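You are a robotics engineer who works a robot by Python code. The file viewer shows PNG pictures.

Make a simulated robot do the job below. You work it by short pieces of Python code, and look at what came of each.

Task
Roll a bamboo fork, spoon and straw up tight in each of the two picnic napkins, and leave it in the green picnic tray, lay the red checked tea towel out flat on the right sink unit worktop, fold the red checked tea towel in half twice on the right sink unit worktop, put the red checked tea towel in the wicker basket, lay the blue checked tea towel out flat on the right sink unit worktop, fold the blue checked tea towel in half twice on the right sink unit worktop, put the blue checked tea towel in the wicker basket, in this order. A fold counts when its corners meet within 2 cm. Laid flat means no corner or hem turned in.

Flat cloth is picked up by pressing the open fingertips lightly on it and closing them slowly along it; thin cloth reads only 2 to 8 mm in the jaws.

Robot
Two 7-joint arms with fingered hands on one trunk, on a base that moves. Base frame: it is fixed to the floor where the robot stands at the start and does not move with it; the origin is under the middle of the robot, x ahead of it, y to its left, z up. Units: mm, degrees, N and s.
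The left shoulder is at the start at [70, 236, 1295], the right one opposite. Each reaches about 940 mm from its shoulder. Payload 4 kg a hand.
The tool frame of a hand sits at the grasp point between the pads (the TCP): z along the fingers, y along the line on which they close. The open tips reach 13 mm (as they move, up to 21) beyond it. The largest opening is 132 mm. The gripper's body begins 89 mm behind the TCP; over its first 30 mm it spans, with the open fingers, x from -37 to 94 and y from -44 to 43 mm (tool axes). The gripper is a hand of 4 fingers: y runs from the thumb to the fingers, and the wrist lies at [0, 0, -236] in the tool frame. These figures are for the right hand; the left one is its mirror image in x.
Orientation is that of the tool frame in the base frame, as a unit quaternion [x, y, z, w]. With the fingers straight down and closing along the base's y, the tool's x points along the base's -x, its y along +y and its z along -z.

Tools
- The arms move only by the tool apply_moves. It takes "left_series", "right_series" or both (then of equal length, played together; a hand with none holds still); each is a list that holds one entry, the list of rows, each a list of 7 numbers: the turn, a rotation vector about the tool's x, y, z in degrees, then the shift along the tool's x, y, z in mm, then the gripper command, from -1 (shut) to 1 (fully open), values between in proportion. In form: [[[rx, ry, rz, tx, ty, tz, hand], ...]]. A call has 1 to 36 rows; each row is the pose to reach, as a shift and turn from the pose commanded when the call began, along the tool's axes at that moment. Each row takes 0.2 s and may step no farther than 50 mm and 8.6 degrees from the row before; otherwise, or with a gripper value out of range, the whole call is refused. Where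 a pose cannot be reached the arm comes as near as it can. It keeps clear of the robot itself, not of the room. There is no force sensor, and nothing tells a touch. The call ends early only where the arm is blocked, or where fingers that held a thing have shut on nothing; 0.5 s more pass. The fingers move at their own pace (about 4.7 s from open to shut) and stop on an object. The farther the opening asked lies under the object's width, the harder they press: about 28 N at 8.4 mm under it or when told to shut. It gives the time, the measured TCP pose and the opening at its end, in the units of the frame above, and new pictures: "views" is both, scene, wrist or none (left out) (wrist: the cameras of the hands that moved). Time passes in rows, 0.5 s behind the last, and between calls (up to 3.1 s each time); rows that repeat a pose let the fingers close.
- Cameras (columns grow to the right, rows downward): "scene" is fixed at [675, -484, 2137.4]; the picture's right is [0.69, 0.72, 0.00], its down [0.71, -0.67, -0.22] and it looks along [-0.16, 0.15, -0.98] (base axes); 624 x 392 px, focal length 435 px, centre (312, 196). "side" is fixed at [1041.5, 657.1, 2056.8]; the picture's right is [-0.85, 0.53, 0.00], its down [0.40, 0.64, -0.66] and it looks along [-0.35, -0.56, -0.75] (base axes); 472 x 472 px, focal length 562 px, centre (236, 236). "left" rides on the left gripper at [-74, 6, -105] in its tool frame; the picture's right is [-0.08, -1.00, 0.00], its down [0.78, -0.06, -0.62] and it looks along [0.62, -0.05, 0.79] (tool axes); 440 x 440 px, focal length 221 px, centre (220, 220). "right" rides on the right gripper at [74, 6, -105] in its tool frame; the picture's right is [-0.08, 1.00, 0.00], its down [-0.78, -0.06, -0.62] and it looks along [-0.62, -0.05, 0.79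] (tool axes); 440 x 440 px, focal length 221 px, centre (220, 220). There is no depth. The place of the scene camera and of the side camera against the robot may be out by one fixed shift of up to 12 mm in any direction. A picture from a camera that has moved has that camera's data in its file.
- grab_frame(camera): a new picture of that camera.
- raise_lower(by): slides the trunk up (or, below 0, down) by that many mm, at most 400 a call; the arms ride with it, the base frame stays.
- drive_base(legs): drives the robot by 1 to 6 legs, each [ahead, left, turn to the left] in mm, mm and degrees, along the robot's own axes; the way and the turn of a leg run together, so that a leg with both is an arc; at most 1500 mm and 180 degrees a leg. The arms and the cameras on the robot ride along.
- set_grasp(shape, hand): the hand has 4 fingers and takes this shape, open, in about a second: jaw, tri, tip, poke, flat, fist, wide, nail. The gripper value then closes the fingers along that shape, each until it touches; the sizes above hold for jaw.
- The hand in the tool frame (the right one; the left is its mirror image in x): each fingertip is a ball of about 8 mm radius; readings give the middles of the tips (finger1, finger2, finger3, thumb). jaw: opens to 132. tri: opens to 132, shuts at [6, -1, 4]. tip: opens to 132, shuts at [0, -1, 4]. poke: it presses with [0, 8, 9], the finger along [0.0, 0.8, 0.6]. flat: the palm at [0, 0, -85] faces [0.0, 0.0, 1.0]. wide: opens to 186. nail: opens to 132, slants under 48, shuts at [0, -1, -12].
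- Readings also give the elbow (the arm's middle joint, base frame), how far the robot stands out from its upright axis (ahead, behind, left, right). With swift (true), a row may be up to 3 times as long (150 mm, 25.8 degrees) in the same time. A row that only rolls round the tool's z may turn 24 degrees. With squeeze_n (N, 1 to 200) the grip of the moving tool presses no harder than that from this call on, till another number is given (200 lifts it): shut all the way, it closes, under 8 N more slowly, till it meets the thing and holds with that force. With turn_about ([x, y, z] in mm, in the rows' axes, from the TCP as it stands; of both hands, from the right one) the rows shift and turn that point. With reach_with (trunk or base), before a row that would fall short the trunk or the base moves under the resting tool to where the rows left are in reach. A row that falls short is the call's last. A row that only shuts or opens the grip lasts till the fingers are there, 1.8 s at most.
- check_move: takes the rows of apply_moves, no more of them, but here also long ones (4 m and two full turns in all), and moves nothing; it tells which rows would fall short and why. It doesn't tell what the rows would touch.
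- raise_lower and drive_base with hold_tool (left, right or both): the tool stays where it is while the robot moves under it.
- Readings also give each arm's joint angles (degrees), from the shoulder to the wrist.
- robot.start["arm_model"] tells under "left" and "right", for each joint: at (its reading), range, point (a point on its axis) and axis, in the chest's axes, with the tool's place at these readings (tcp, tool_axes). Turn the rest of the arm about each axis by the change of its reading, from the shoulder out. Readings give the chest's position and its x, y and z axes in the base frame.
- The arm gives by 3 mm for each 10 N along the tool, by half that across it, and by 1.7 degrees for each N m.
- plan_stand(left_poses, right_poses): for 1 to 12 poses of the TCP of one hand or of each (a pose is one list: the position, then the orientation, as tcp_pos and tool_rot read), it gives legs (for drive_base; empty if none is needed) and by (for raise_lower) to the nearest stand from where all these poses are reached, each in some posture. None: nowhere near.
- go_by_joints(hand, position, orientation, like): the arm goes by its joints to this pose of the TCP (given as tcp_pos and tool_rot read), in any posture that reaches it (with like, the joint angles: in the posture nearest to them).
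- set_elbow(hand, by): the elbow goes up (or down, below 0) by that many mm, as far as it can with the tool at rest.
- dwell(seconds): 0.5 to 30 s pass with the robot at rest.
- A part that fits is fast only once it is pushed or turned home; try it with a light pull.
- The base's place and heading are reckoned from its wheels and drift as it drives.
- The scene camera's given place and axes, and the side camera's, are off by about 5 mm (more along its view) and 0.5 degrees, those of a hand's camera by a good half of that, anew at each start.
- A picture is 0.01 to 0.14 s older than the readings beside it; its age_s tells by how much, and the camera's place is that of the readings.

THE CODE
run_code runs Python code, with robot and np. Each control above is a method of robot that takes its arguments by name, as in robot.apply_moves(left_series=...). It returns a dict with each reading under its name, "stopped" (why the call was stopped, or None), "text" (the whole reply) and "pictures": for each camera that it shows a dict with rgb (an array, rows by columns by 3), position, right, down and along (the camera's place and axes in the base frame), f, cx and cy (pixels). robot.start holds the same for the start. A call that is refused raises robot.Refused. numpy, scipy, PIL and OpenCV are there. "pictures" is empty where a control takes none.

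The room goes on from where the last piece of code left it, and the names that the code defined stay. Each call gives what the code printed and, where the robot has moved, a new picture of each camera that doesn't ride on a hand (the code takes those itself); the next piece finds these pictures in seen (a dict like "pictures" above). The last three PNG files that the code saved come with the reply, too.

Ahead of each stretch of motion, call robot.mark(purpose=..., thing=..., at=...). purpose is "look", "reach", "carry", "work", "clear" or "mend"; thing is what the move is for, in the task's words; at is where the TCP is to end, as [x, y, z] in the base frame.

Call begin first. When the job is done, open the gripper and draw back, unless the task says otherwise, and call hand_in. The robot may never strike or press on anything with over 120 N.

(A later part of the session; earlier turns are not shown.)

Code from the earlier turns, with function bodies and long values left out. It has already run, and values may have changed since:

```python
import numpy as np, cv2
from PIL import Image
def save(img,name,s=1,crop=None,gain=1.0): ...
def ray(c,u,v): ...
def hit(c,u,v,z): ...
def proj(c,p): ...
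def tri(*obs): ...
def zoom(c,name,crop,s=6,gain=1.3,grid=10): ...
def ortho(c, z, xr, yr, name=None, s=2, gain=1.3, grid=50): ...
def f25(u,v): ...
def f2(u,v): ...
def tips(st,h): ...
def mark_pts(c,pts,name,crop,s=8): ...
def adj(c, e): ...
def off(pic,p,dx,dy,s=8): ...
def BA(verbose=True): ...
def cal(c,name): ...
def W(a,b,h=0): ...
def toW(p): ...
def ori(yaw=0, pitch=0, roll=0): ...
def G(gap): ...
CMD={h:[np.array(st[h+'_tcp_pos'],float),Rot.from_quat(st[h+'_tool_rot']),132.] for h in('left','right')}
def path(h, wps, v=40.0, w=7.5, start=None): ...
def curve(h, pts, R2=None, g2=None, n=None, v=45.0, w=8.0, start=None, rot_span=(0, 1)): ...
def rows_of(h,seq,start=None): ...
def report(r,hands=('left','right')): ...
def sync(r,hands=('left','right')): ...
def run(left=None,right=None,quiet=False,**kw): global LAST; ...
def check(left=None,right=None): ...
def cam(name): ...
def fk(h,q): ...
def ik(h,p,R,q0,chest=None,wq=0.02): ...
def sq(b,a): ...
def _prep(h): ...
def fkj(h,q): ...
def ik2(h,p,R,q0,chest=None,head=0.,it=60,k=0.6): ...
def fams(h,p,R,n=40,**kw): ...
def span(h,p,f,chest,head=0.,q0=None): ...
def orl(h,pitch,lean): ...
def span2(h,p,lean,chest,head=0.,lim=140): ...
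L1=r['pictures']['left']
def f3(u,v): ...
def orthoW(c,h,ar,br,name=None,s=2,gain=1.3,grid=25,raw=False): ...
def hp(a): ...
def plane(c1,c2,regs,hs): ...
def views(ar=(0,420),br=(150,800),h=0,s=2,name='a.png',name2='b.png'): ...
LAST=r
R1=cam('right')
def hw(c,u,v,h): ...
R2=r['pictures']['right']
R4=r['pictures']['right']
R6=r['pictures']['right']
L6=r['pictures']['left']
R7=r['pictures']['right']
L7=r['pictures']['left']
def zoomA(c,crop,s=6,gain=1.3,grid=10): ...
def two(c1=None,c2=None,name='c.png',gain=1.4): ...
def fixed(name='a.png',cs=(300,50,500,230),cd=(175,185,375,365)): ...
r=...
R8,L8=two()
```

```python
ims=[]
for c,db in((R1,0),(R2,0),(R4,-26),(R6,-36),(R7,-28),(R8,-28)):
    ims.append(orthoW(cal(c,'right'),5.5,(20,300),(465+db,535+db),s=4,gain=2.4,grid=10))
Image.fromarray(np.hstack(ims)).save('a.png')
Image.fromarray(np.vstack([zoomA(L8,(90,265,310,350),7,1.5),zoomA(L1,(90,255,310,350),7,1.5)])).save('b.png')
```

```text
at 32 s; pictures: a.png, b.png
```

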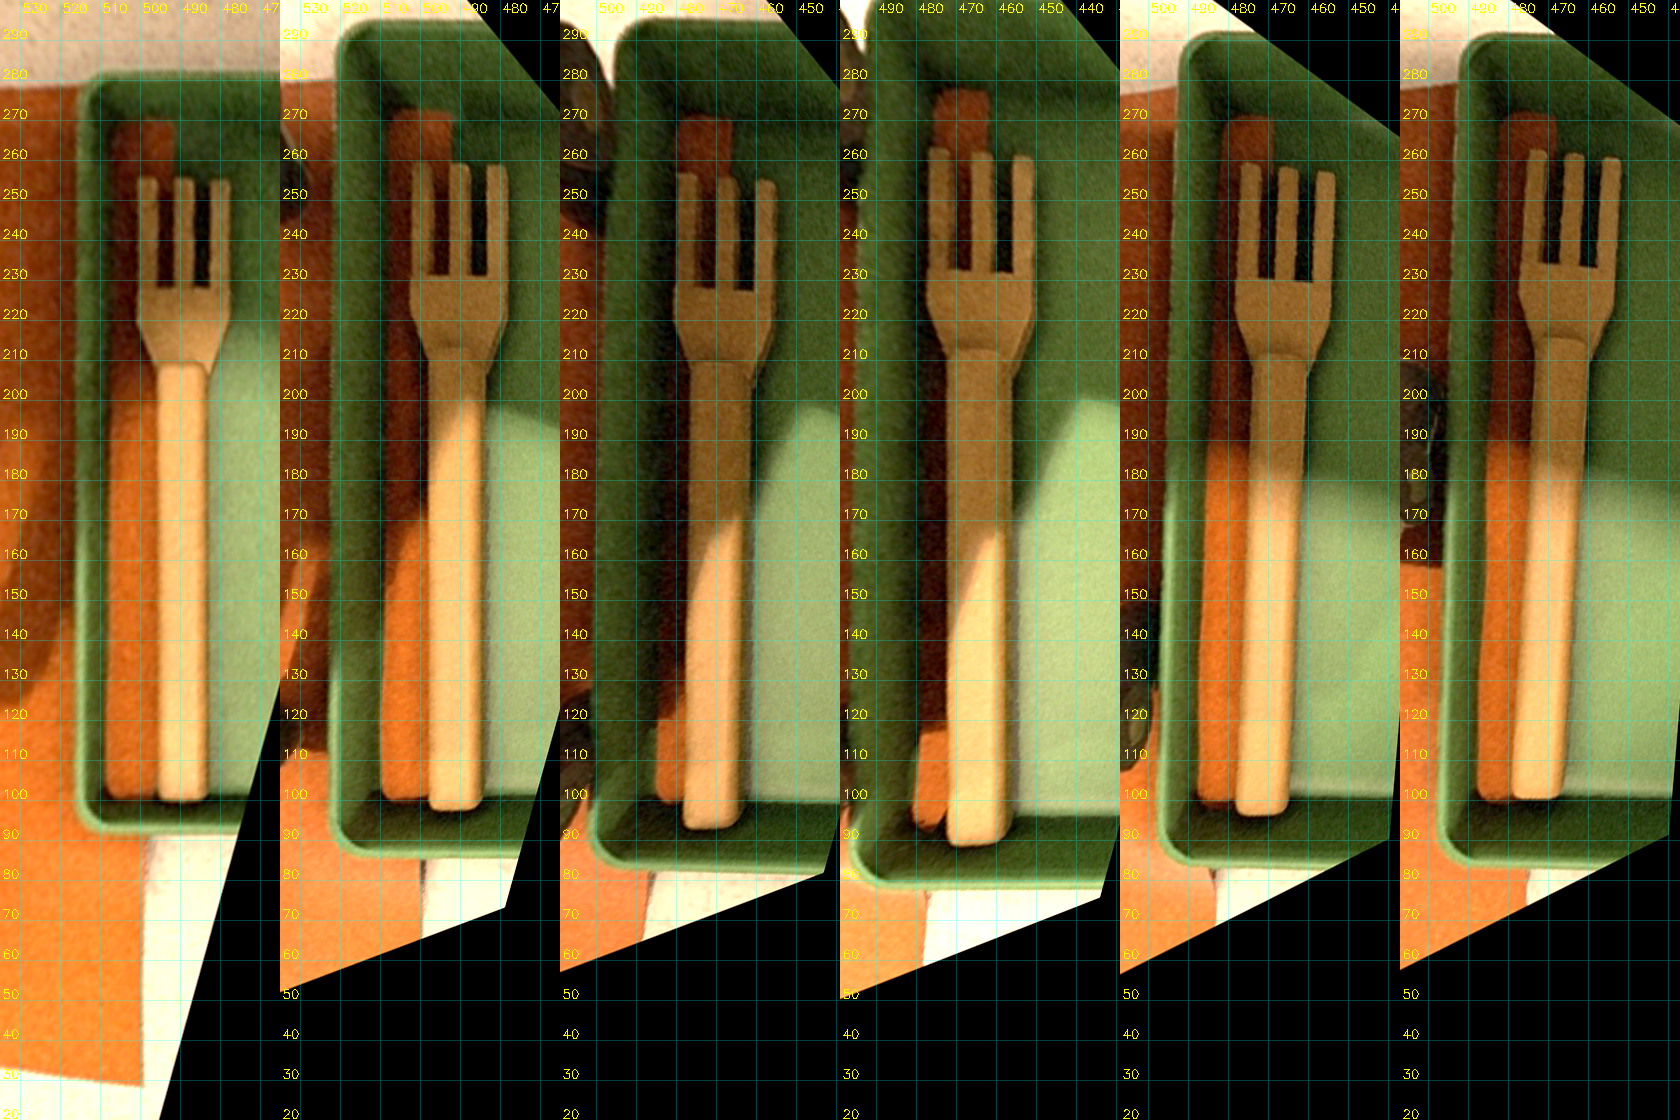

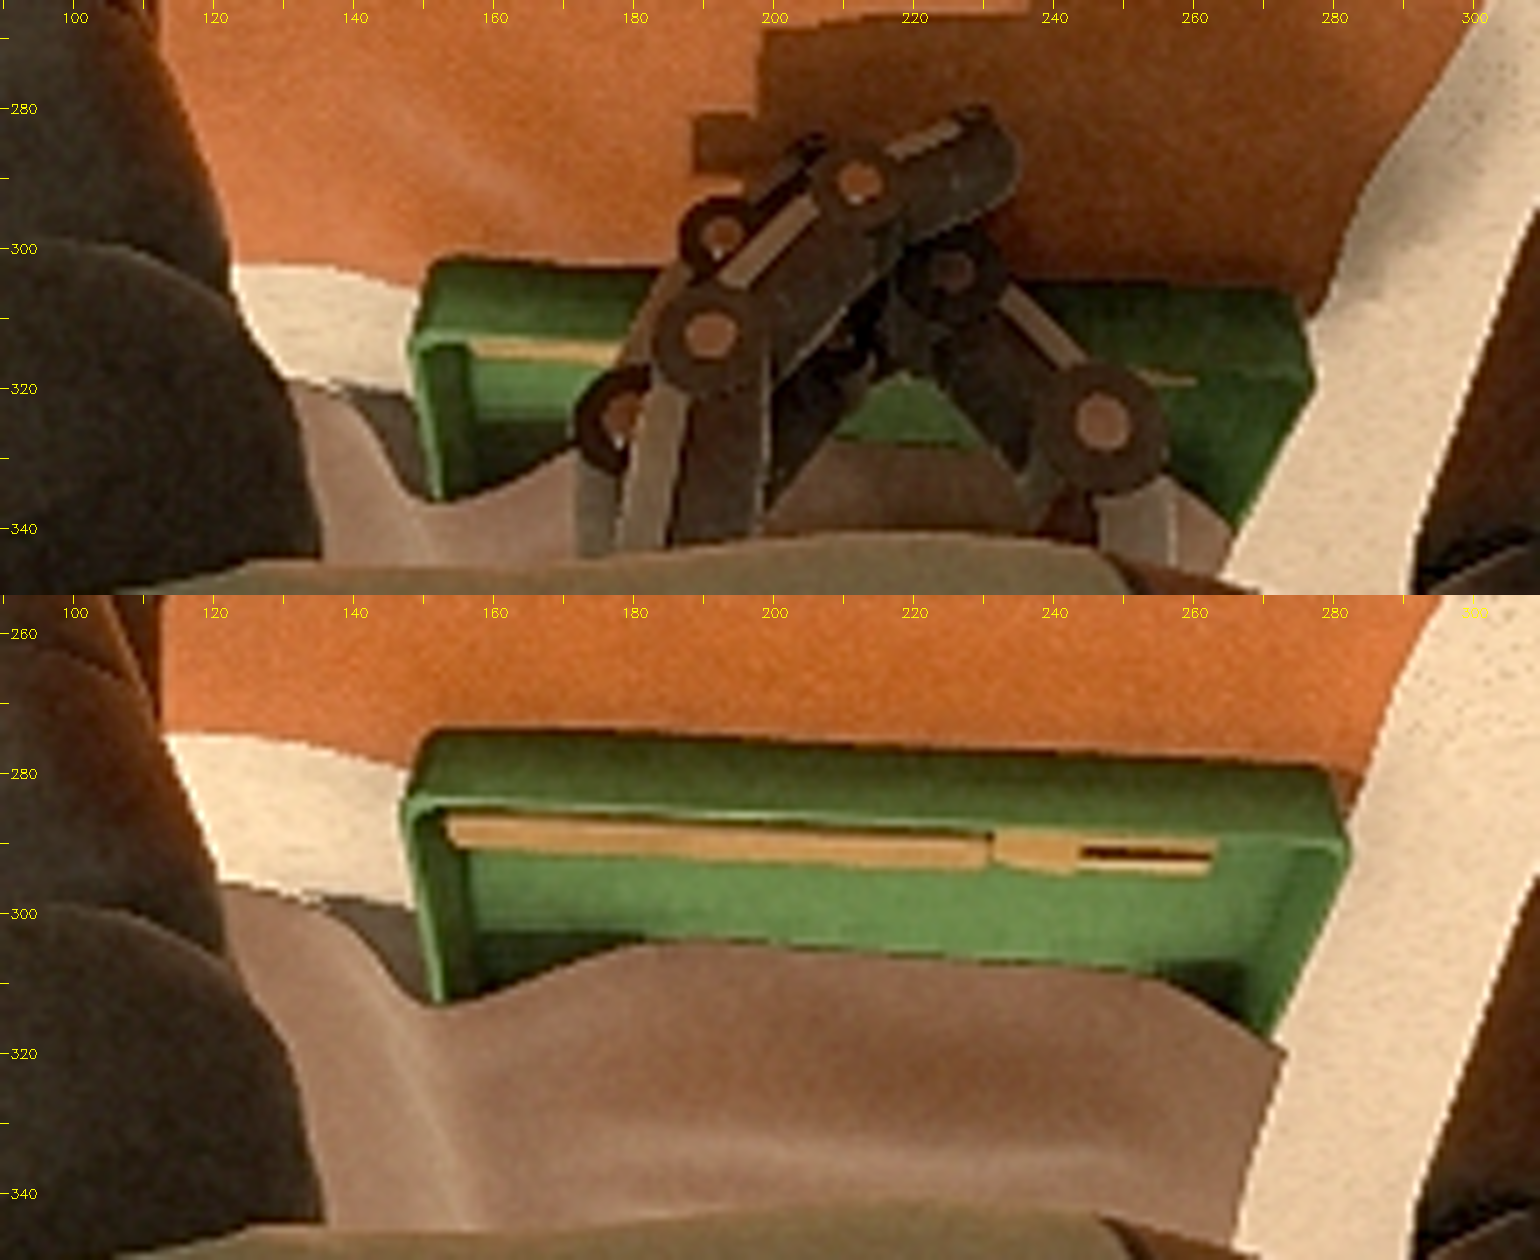

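```python
S,D=cal(cam('scene'),'scene'),cal(cam('side'),'side')
print([hw(D,*p,0) for p in[(341.5,313),(246.5,347)]],[hw(S,*p,0) for p in[(412,85),(462.5,149),(349.5,132)]])
def tcp_for(tipW,R,tip): return W(*tipW)-R.apply(tip)
Rr=ori(90,0,-25); tp=[23,28,5]
robot.mark(purpose='mend',thing='orange picnic napkin',at=W(88,615,11).tolist())
sr=path('right',[(W(184,520,48),None,40,3)])
sr+=curve('right',[tcp_for((160,440,55),Rr,tp),tcp_for((160,431,24),Rr,tp)],Rr,40,start=sr[-1],n=6)
sr+=path('right',[(tcp_for((160,431,7.5),Rr,tp),None,None,4)],start=sr[-1])
sl=[tuple(CMD['left'][:2])+(67,)]*2+curve('left',[W(92,630,60),W(92,618,26)],ori(90),67,n=8)
sl+=path('left',[(W(92,618,16),None,None,3)],start=sl[-1])
r=run(left=sl,right=sr); R9,L9=two(); fixed();
```

```text
[array([ 34.7, 722.2,   0. ]), array([282.9, 705.5,   0. ])] [array([ 35. , 724.8,   0. ]), array([282.8, 707.9,   0. ]), array([ 35.3, 478.5,   0. ])]
left W [ 91.1 617.5  16.6] err [-0.9 -0.5  0.6] rot err [0.1 0.1 0.2] gap 67.1 jaw
   tips [[-22.8, 41.1, 6.2], [-0.2, 41.0, 5.0], [22.8, 41.1, 5.2], [0.2, -43.7, 3.0]] tip h [10.3 11.5 11.4 13.7]
   q [102.6, 14.7, -116.4, 102.2, -64.7, 6.9, -9.6] elbow [408.0, 295.9, 1356.0]
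right W [187.6 450.   28.9] err [-0.4  0.2  7.1] rot err [-0.5  0.4  0.2] gap 40.7 jaw
   tips [[22.8, 26.5, 4.1], [-0.3, 28.3, 5.2], [-23.3, 28.0, 5.5], [-0.5, -30.6, 3.9]] tip h [15.9 24.5 33.8 25.3]
   q [99.5, 40.9, -117.0, 97.0, -46.5, 16.3, -24.8] elbow [349.0, -442.1, 1327.0]
t 37.7 chest [3.1, -0.5, 1294.6] stopped None
at 38 s; pictures: scene, side, c.png, a.png
```

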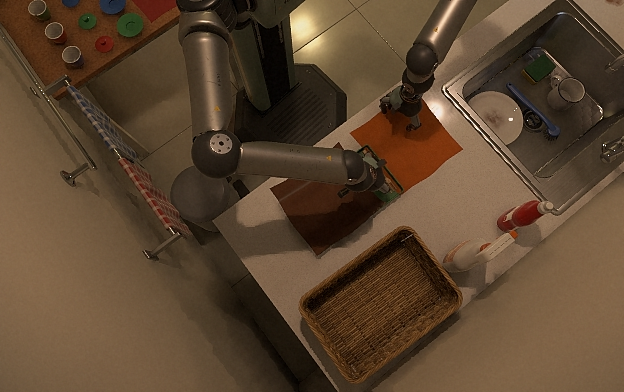

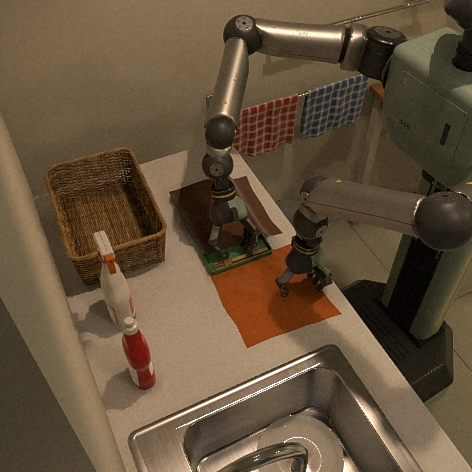

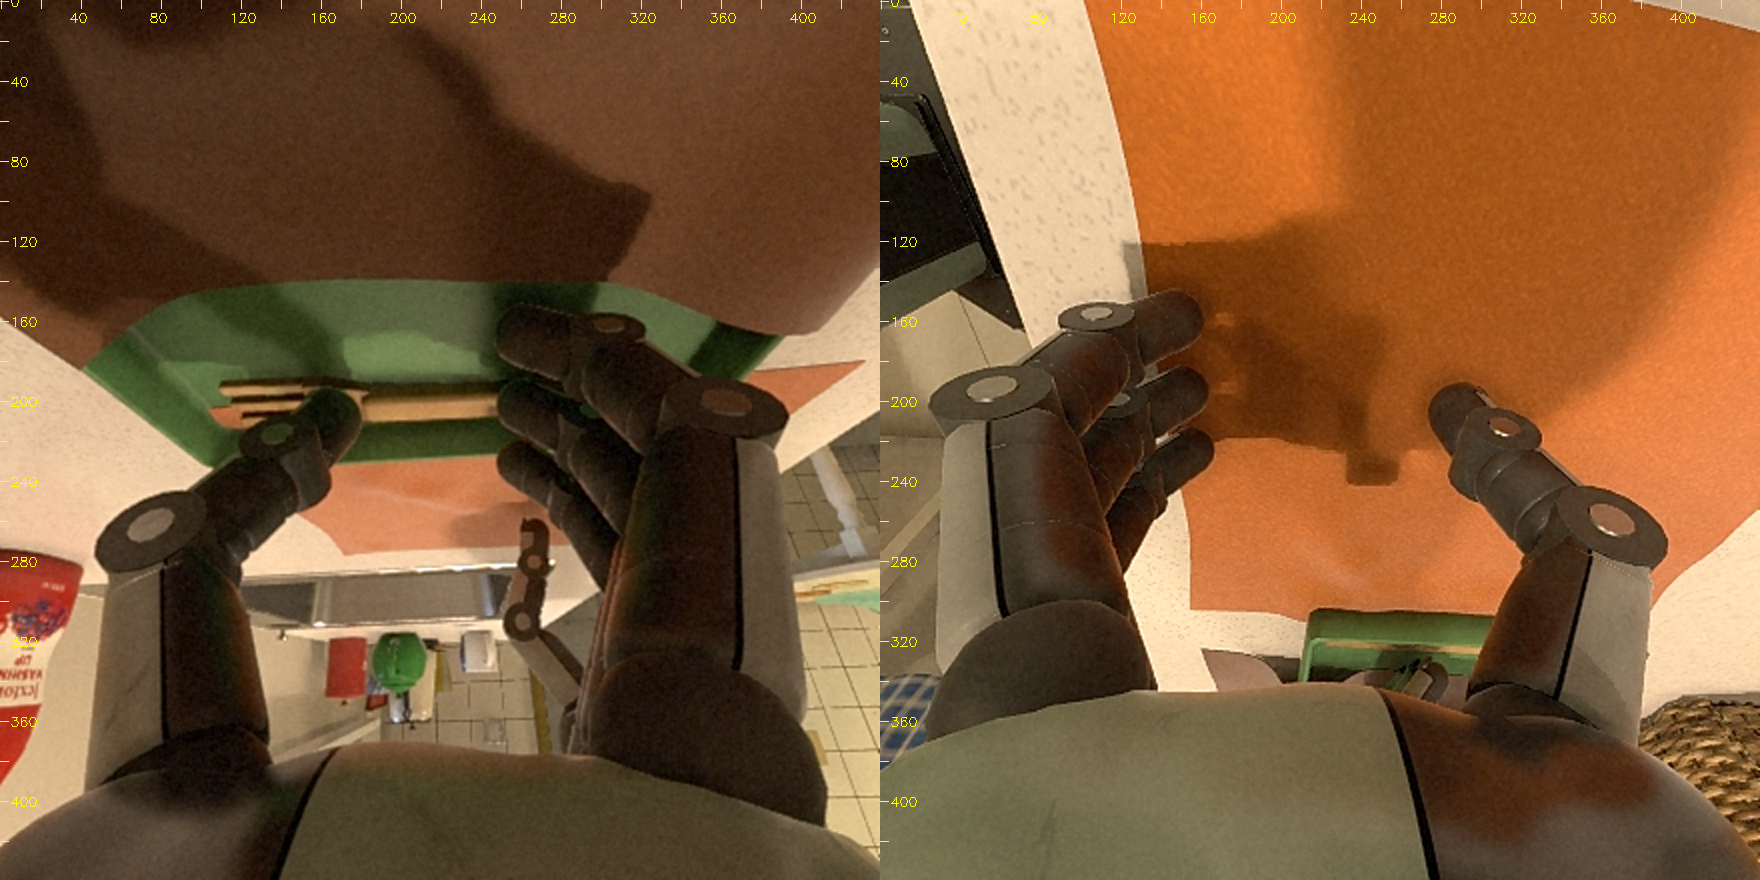

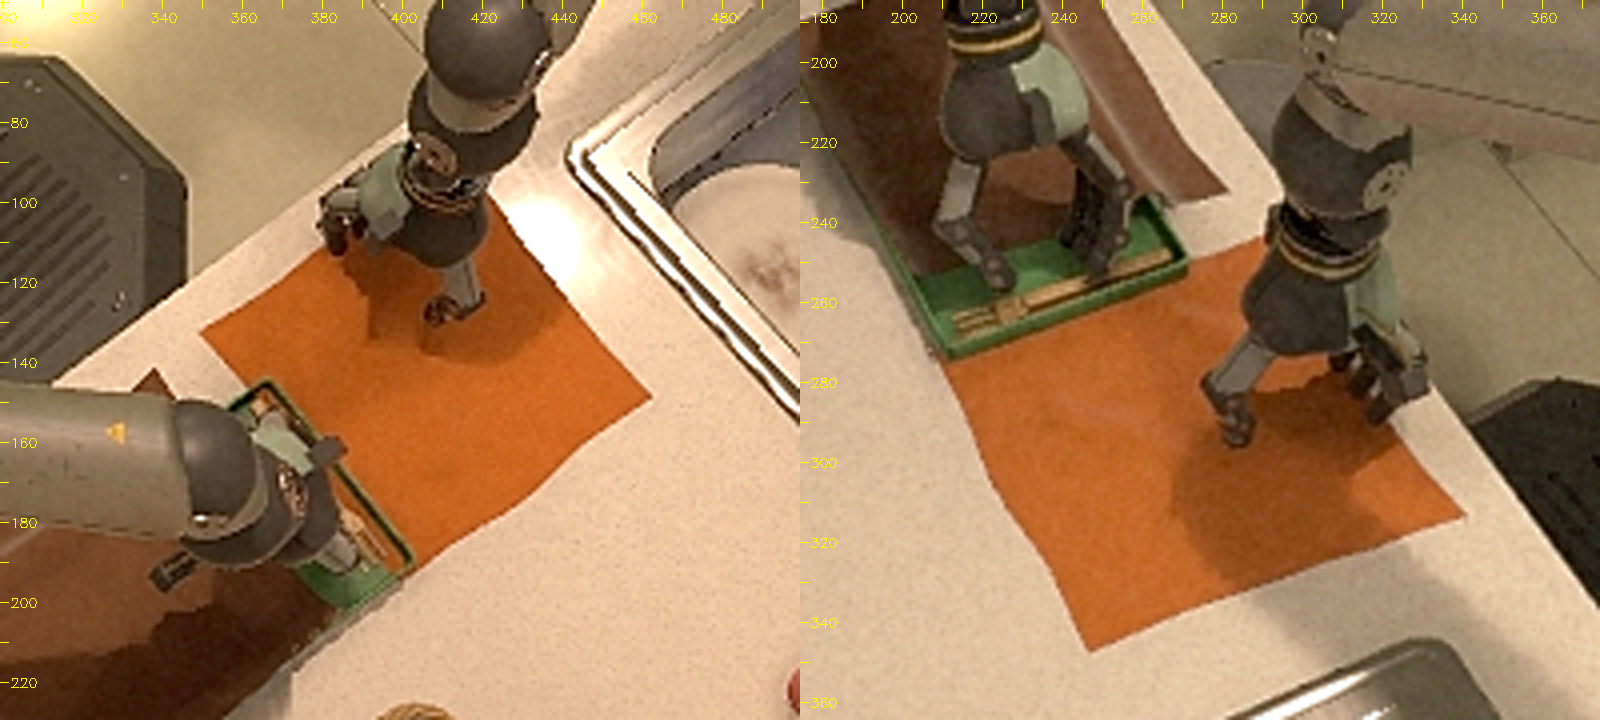

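```python
Rl=ori(90,1.2)
def gather(h,a,b,hh,g0,R,share=0.5,step=4.5,gend=0,dirv=(1,0)):
    # close along the cloth; share: TCP shift along dirv per mm of closing
    out=[]; gs=list(np.arange(g0-step,9,-step))+[gend]
    for g in gs:
        d=(g0-g)*share; out.append((W(a+d*dirv[0],b+d*dirv[1],hh),R,float(g)))
    return out
s=path('left',[(W(92,618,9.3),Rl,None,3)])+gather('left',92,618,9.3,67,Rl)[:7]
r=run(left=s); R9,L9=two(); fixed();
```

```text
STOPPED time: 39.8
left_tcp_pos: [493.5, 44.4, 922.6]
left_tool_rot: [-0.67, 0.742, 0.007, -0.008]
left_finger_gap: 51.0
left_shape: jaw
left_fingertips: [[-23.2, 35.4, 5.3], [0.2, 34.4, 5.4], [22.8, 34.2, 5.0], [-0.3, -33.6, 2.9]]
left_joint angles: [102.0, 13.8, -116.7, 98.7, -64.9, 9.0, -11.9]
left_elbow: [409.1, 291.1, 1351.9]
right_tcp_pos: [565.1, -131.9, 941.5]
right_tool_rot: [-0.655, 0.725, 0.149, 0.151]
right_finger_gap: 39.8
right_shape: jaw
right_fingertips: [[23.2, 31.1, 7.0], [-0.3, 28.3, 5.2], [-23.3, 28.0, 5.5], [-0.5, -30.6, 3.9]]
right_joint angles: [99.8, 40.6, -116.8, 96.5, -47.2, 17.3, -24.9]
right_elbow: [350.2, -440.0, 1329.0]
left joints allow a turn about the tool's z of: [170.0, -190.0]
trunk travel left (down, up): [-774.0, 166.0]
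robot x, y, heading: [-0.4, -1.2, -0.2]
stands out: [640.0, 290.0, 360.0, 520.0]
chest position: [5.2, -1.0, 1294.4]
chest axes: [[1.0, 0.0001, -0.0038], [-0.0001, 1.0, 0.0007], [0.0038, -0.0007, 1.0]]
stopped in row 7 (left hand): the held thing left the tool; the commanded pose is now the measured one
left W [101.1 617.6  12.6] err [-6.6 -0.4  3.3] rot err [-0.   0.1  0.1] gap 51.0 jaw
   tips [[-23.2, 35.4, 5.3], [0.2, 34.4, 5.4], [22.8, 34.2, 5.0], [-0.3, -33.6, 2.9]] tip h [8.  7.9 8.4 9. ]
   q [102.0, 13.8, -116.7, 98.7, -64.9, 9.0, -11.9] elbow [409.1, 291.1, 1351.9]
t 39.8 chest [5.2, -1.0, 1294.4] stopped stopped in row 7 (left hand): the held thing left the tool; the commanded pose is now the measured one
at 40 s; pictures: scene, side, c.png, a.png
```

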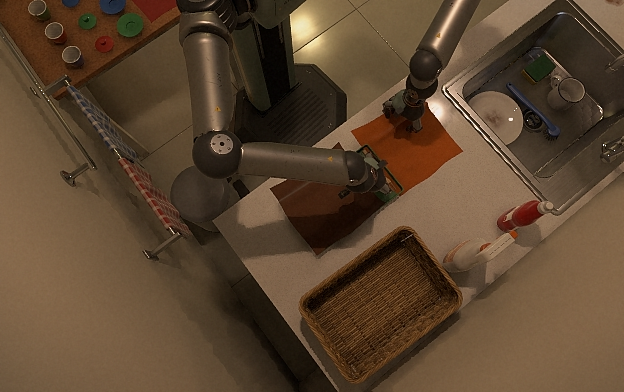

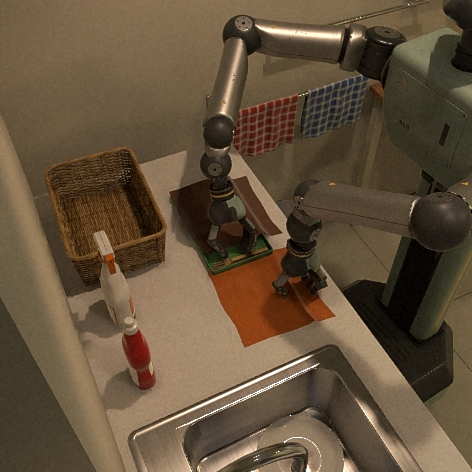

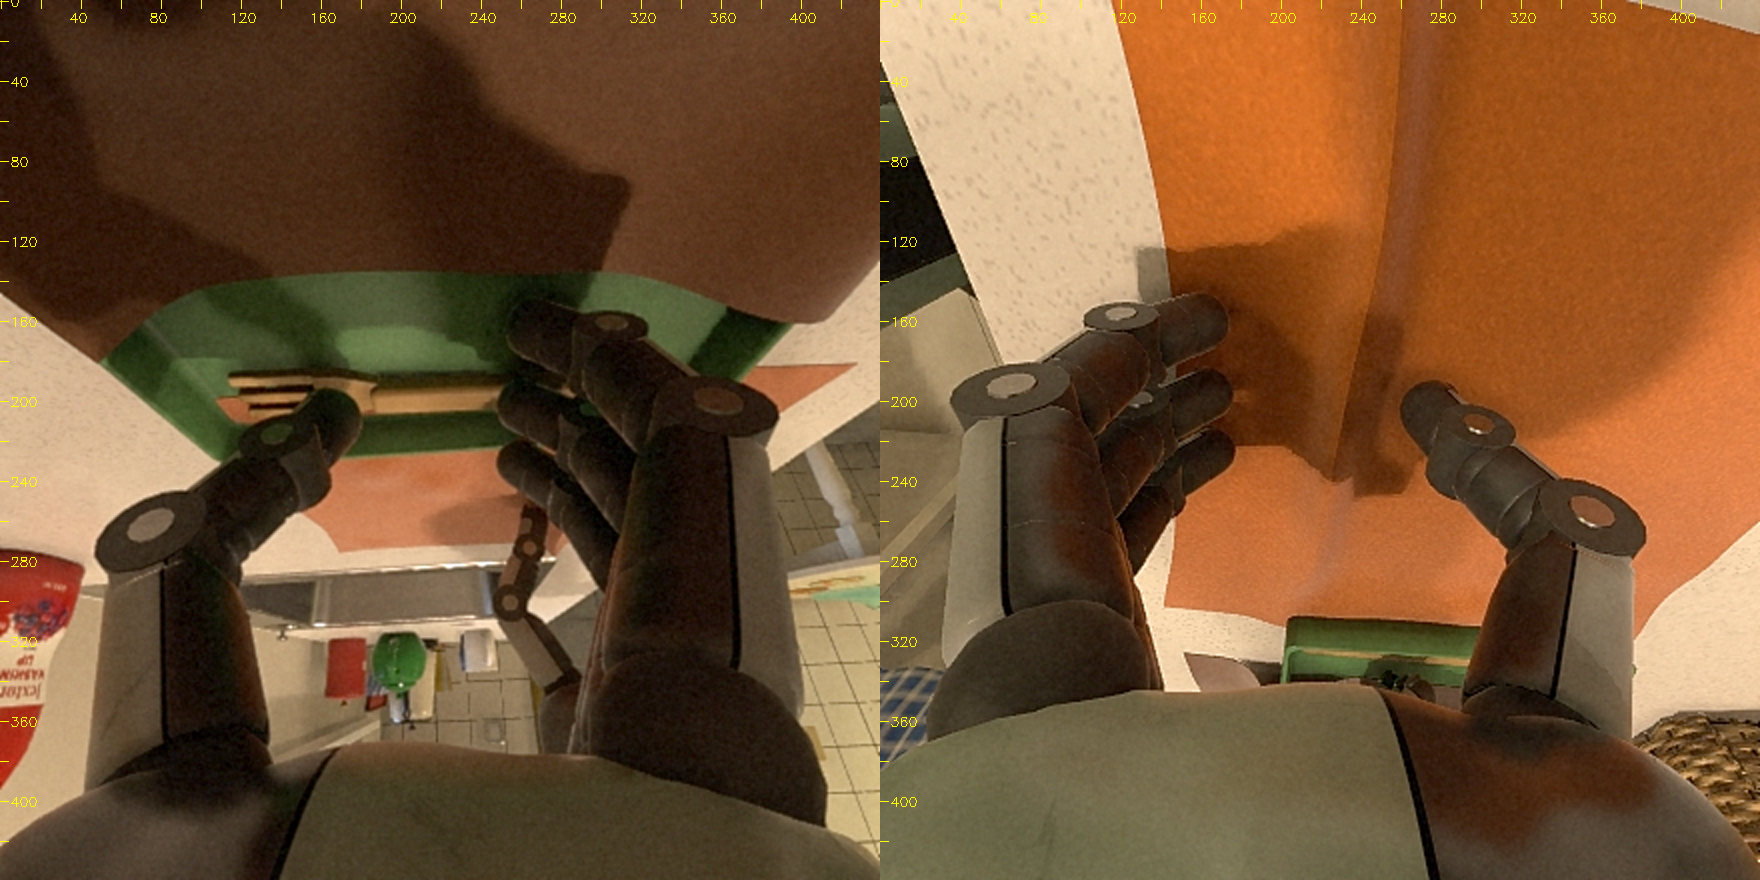

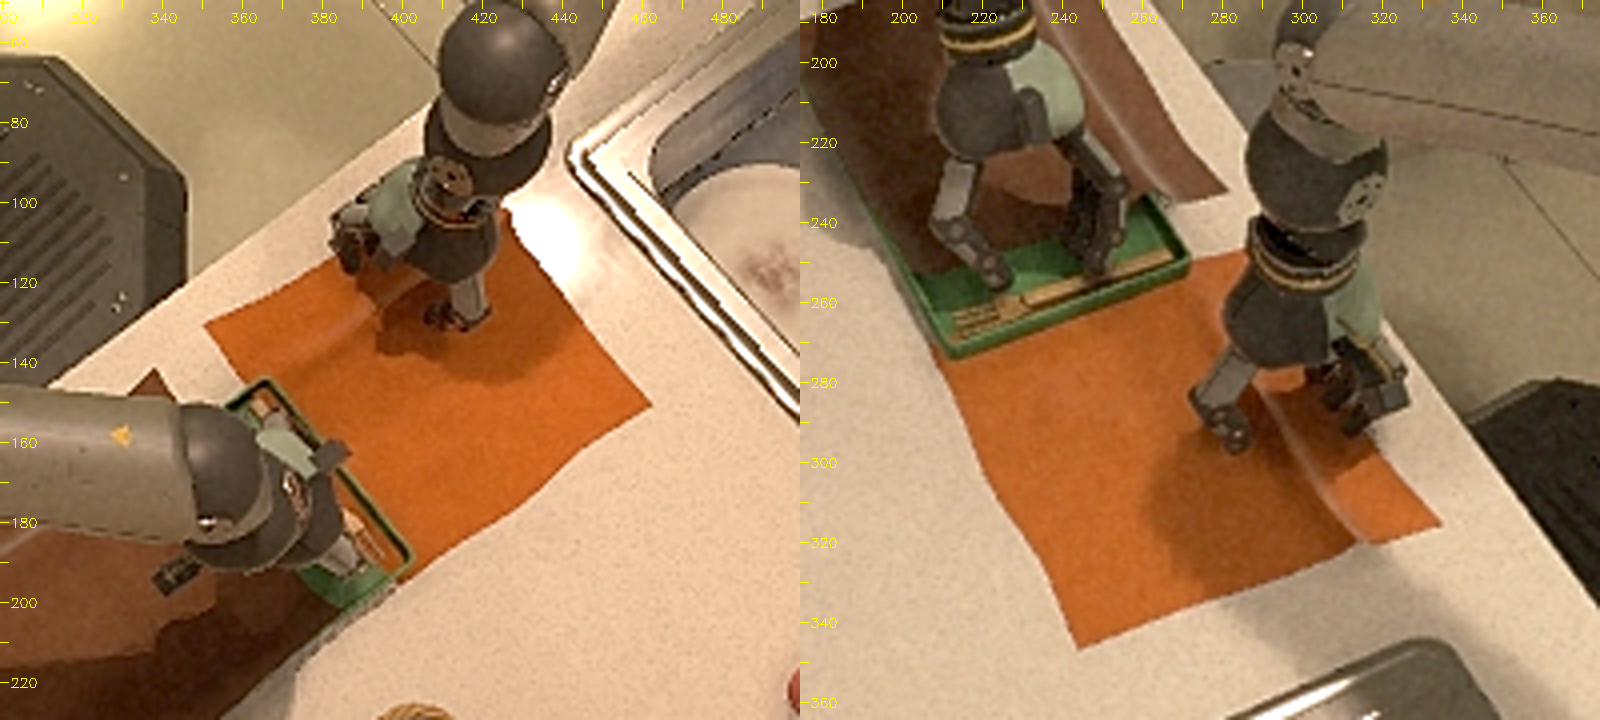

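```python
def run(left=None,right=None,quiet=False,**kw):
    global LAST
    seqs={h:list(s) for h,s in(('left',left),('right',right)) if s}
    n=max(len(s) for s in seqs.values())
    for s in seqs.values(): s+= [s[-1]]*(n-len(s))
    k=int(np.ceil(n/36)); m=int(np.ceil(n/k))
    for i in range(0,n,m):
        a={h+'_series':[rows_of(h,s[i:i+m])] for h,s in seqs.items()}
        r=robot.apply_moves(**a,**kw); LAST=r
        for h,s in seqs.items(): CMD[h]=list(s[i:i+m][-1])
        if r['stopped'] or 'short' in r['text']:
            print('STOPPED/SHORT:',r['stopped'],'|',r['text'].splitlines()[-1]); sync(r); break
    if not quiet: report(r,list(seqs))
    return r
sync(LAST); CMD['left'][2]=51
s=path('left',[(W(101,618,10.3),Rl,50,2)])+gather('left',101,618,10.3,50,Rl); s+=[s[-1]]*3
sr=path('right',[(tcp_for((158,432,11.5),Rr,tp),Rr,40,3)])
r=run(left=s,right=sr); R9,L9=two(); fixed();
```

```text
left W [125.6 617.3  11.6] err [-0.4 -0.7  1.3] rot err [-0.1  0.1  0.2] gap 1.1 jaw
   tips [[-22.7, -4.2, 0.0], [0.3, 11.1, 5.7], [22.6, -0.6, 1.6], [0.4, 1.6, -3.2]] tip h [11.5  6.2 10.  14.8]
   q [101.4, 11.9, -117.4, 92.2, -64.8, 11.4, -16.0] elbow [412.0, 279.9, 1349.0]
right W [185.7 450.1  30.7] err [-0.3 -0.7  4.9] rot err [0.  0.1 0.1] gap 40.0 jaw
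   tips [[23.6, 28.1, 4.7], [-0.3, 28.3, 5.2], [-23.3, 28.0, 5.5], [-0.5, -30.6, 3.9]] tip h [16.5 26.1 35.6 27.3]
   q [99.4, 41.5, -116.6, 97.9, -46.4, 15.5, -24.7] elbow [347.0, -445.0, 1326.9]
t 43.4 chest [2.9, -1.3, 1294.8] stopped None
at 44 s; pictures: scene, side, c.png, a.png
```

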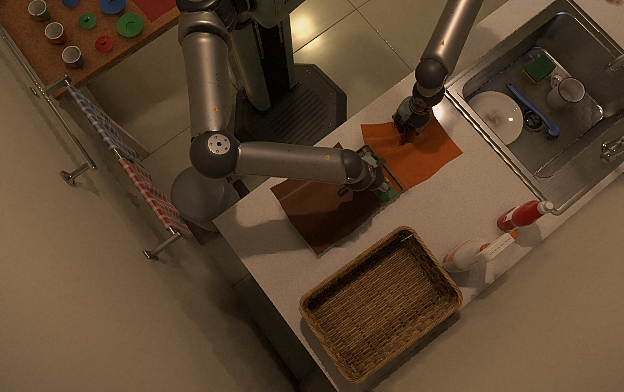

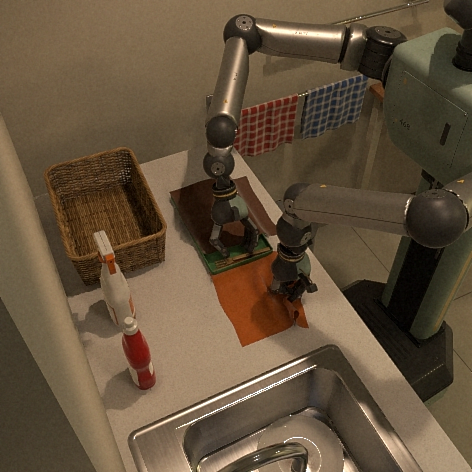

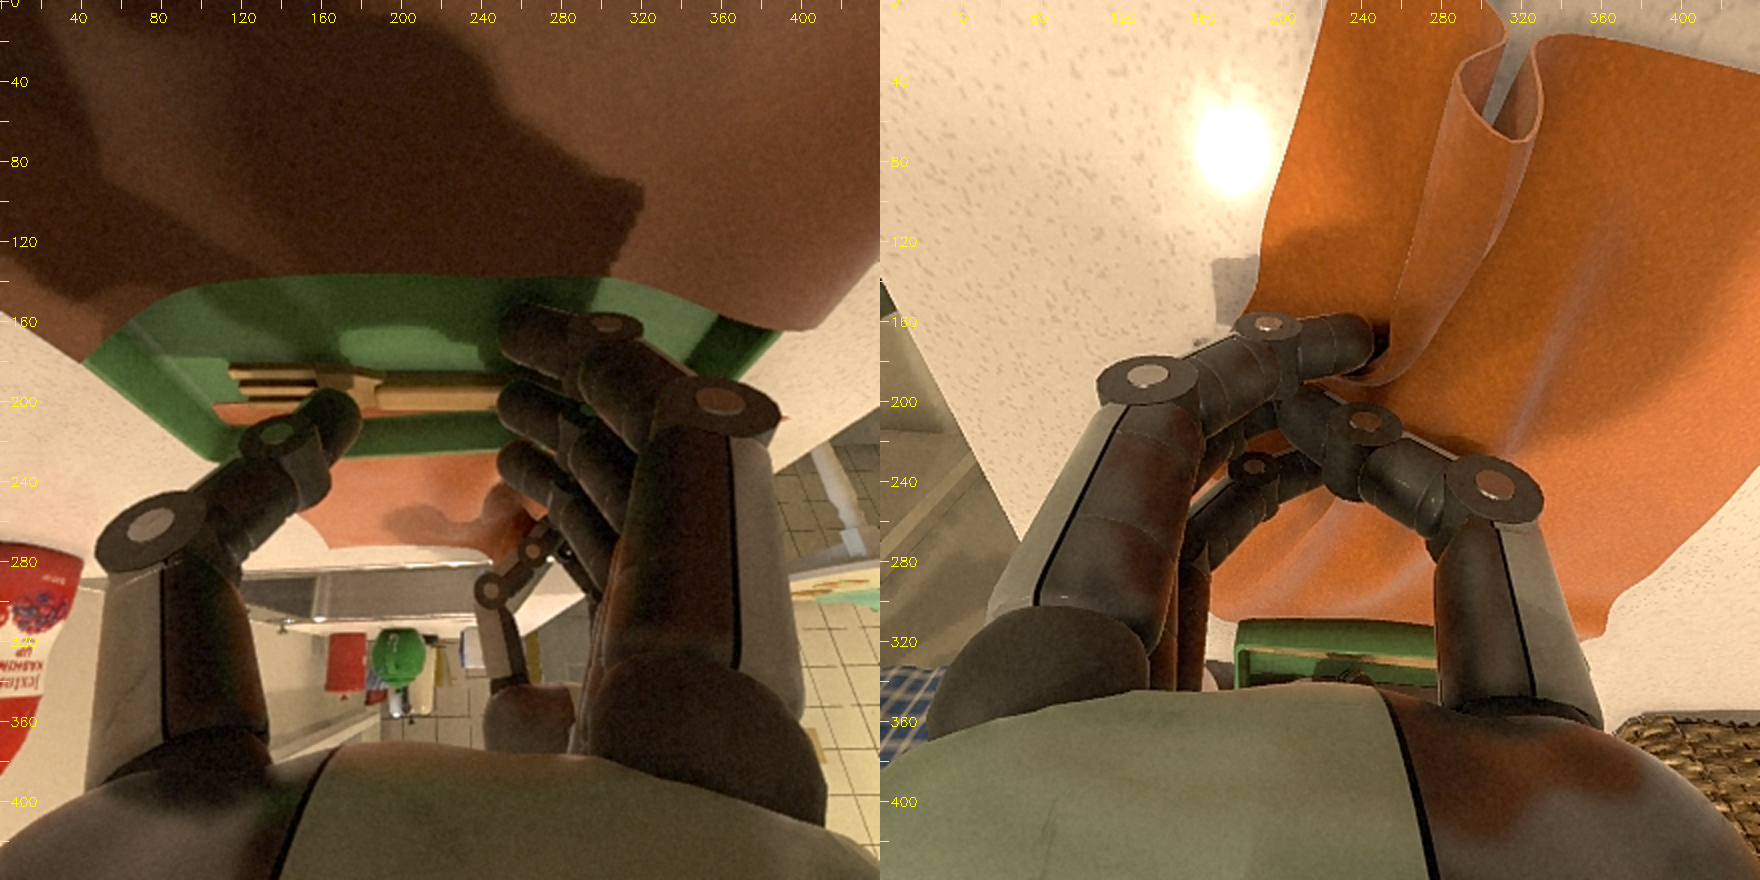

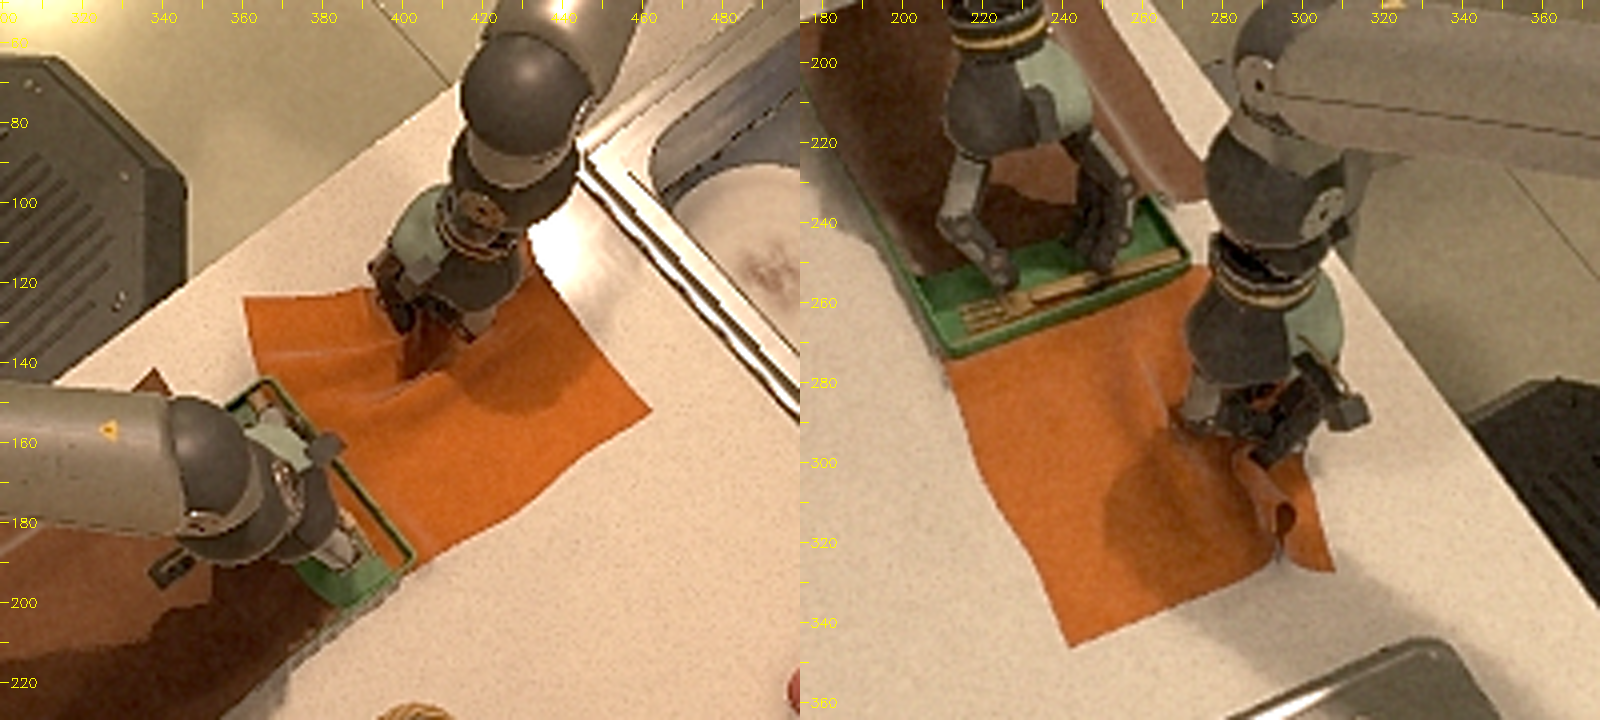

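```python
r=run(left=path('left',[(W(126,612,30),None,None,3),(W(126,590,70),None,None,4)])); R9,L9=two(); fixed();
```

```text
STOPPED/SHORT: stopped in row 7 (left hand): the held thing left the tool; the commanded pose is now the measured one | stopped in row 7 (left hand): the held thing left the tool; the commanded pose is now the measured one
left W [125.4 595.1  59.1] err [0. 0. 0.] rot err [0. 0. 0.] gap 0.0 jaw
   tips [[-23.1, 1.7, 5.2], [0.1, 8.8, 7.2], [22.8, 2.7, 5.3], [0.3, -5.0, 1.2]] tip h [53.9 52.1 53.9 57.8]
   q [105.5, 10.2, -113.4, 93.1, -68.8, 15.2, -13.5] elbow [408.0, 268.9, 1375.0]
t 45.9 chest [5.4, -1.0, 1294.4] stopped stopped in row 7 (left hand): the held thing left the tool; the commanded pose is now the measured one
at 46 s; pictures: scene, side, c.png, a.png
```

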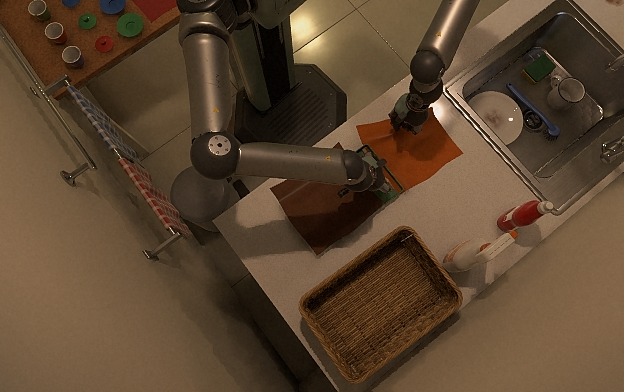

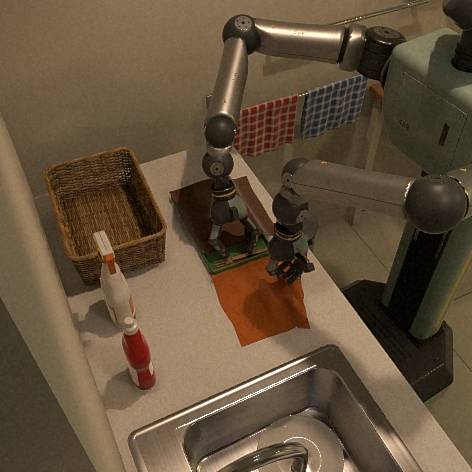

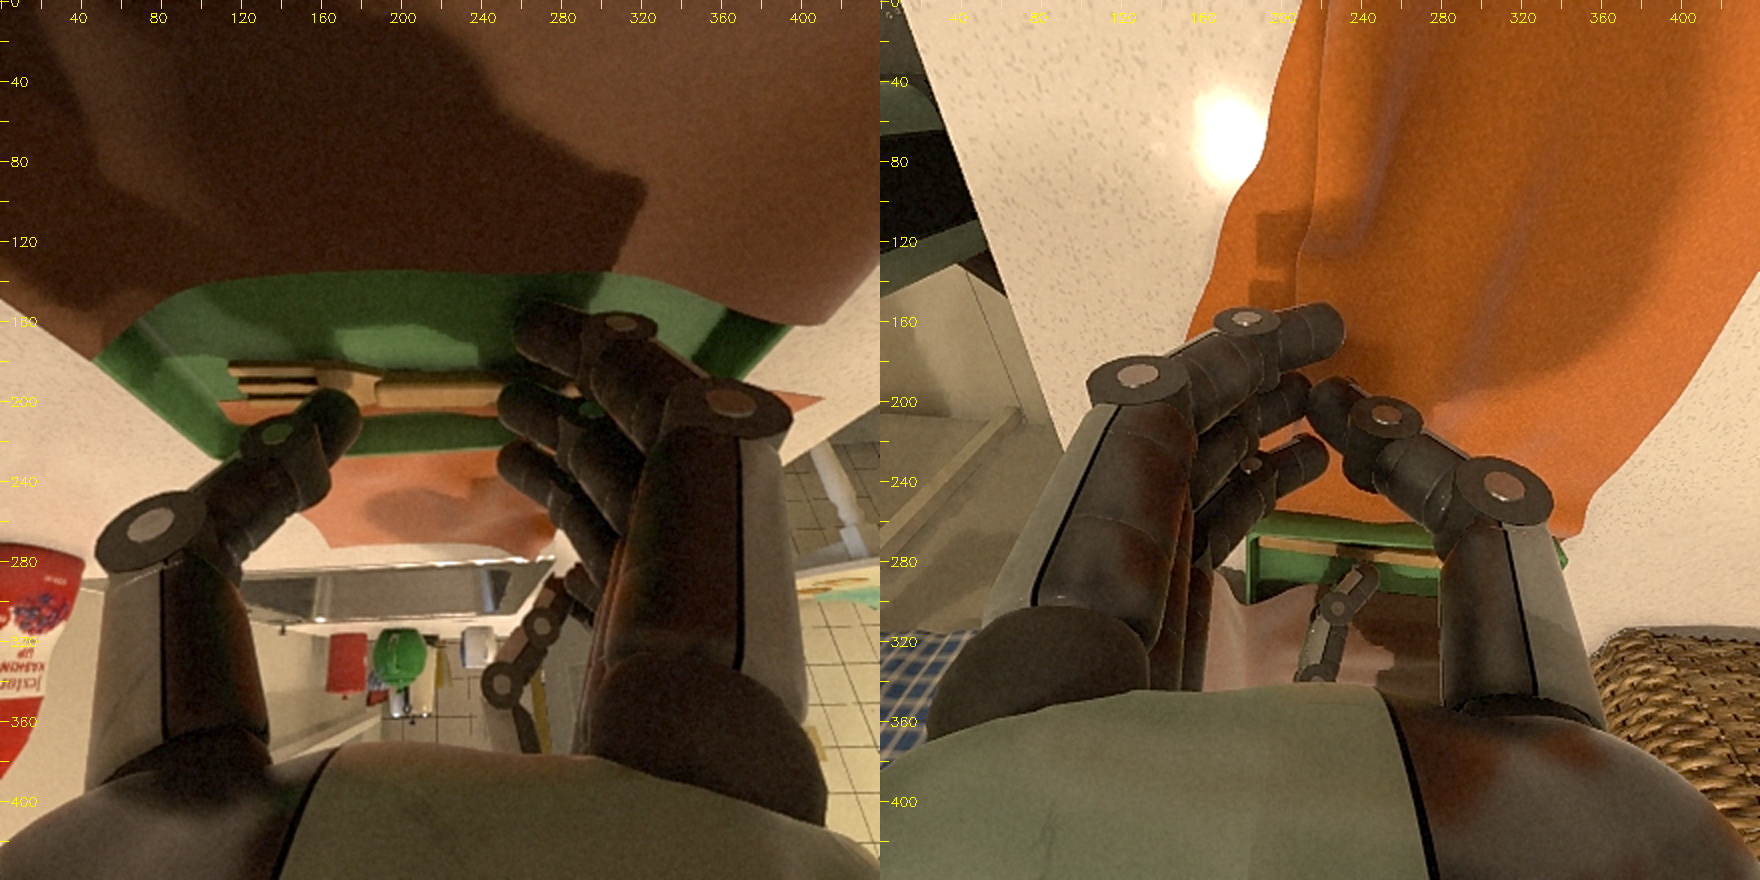

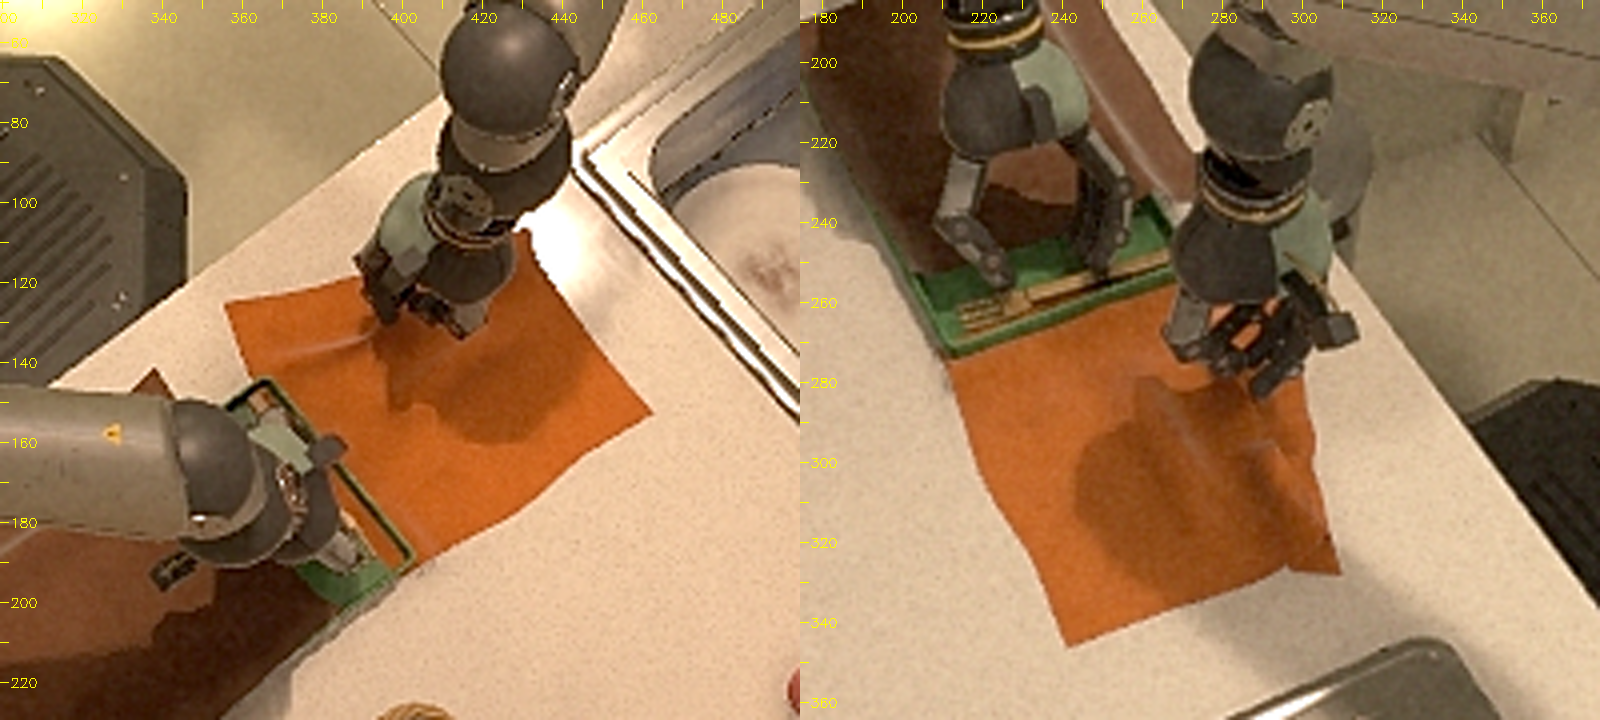

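```python
R0y=ori(0)
s=curve('left',[W(170,590,70),W(195,570,28)],R0y,100,n=16)
s+=path('left',[(W(195,570,9),None,None,4)],start=s[-1])
r=run(left=s); R9,L9=two(); fixed();
```

```text
left W [195.4 569.6  11.6] err [ 0.4 -0.4  2.6] rot err [-0.5  0.  -0. ] gap 99.7 jaw
   tips [[-23.1, 57.9, 4.7], [0.1, 58.6, 5.3], [23.2, 57.7, 5.1], [-0.4, -58.8, 3.3]] tip h [7.4 6.8 7.  7.8]
   q [104.4, -3.5, -128.5, 72.8, -55.8, 24.5, -106.7] elbow [409.0, 188.9, 1361.9]
t 50.4 chest [4.5, -1.8, 1295.0] stopped None
at 50 s; pictures: scene, side, c.png, a.png
```

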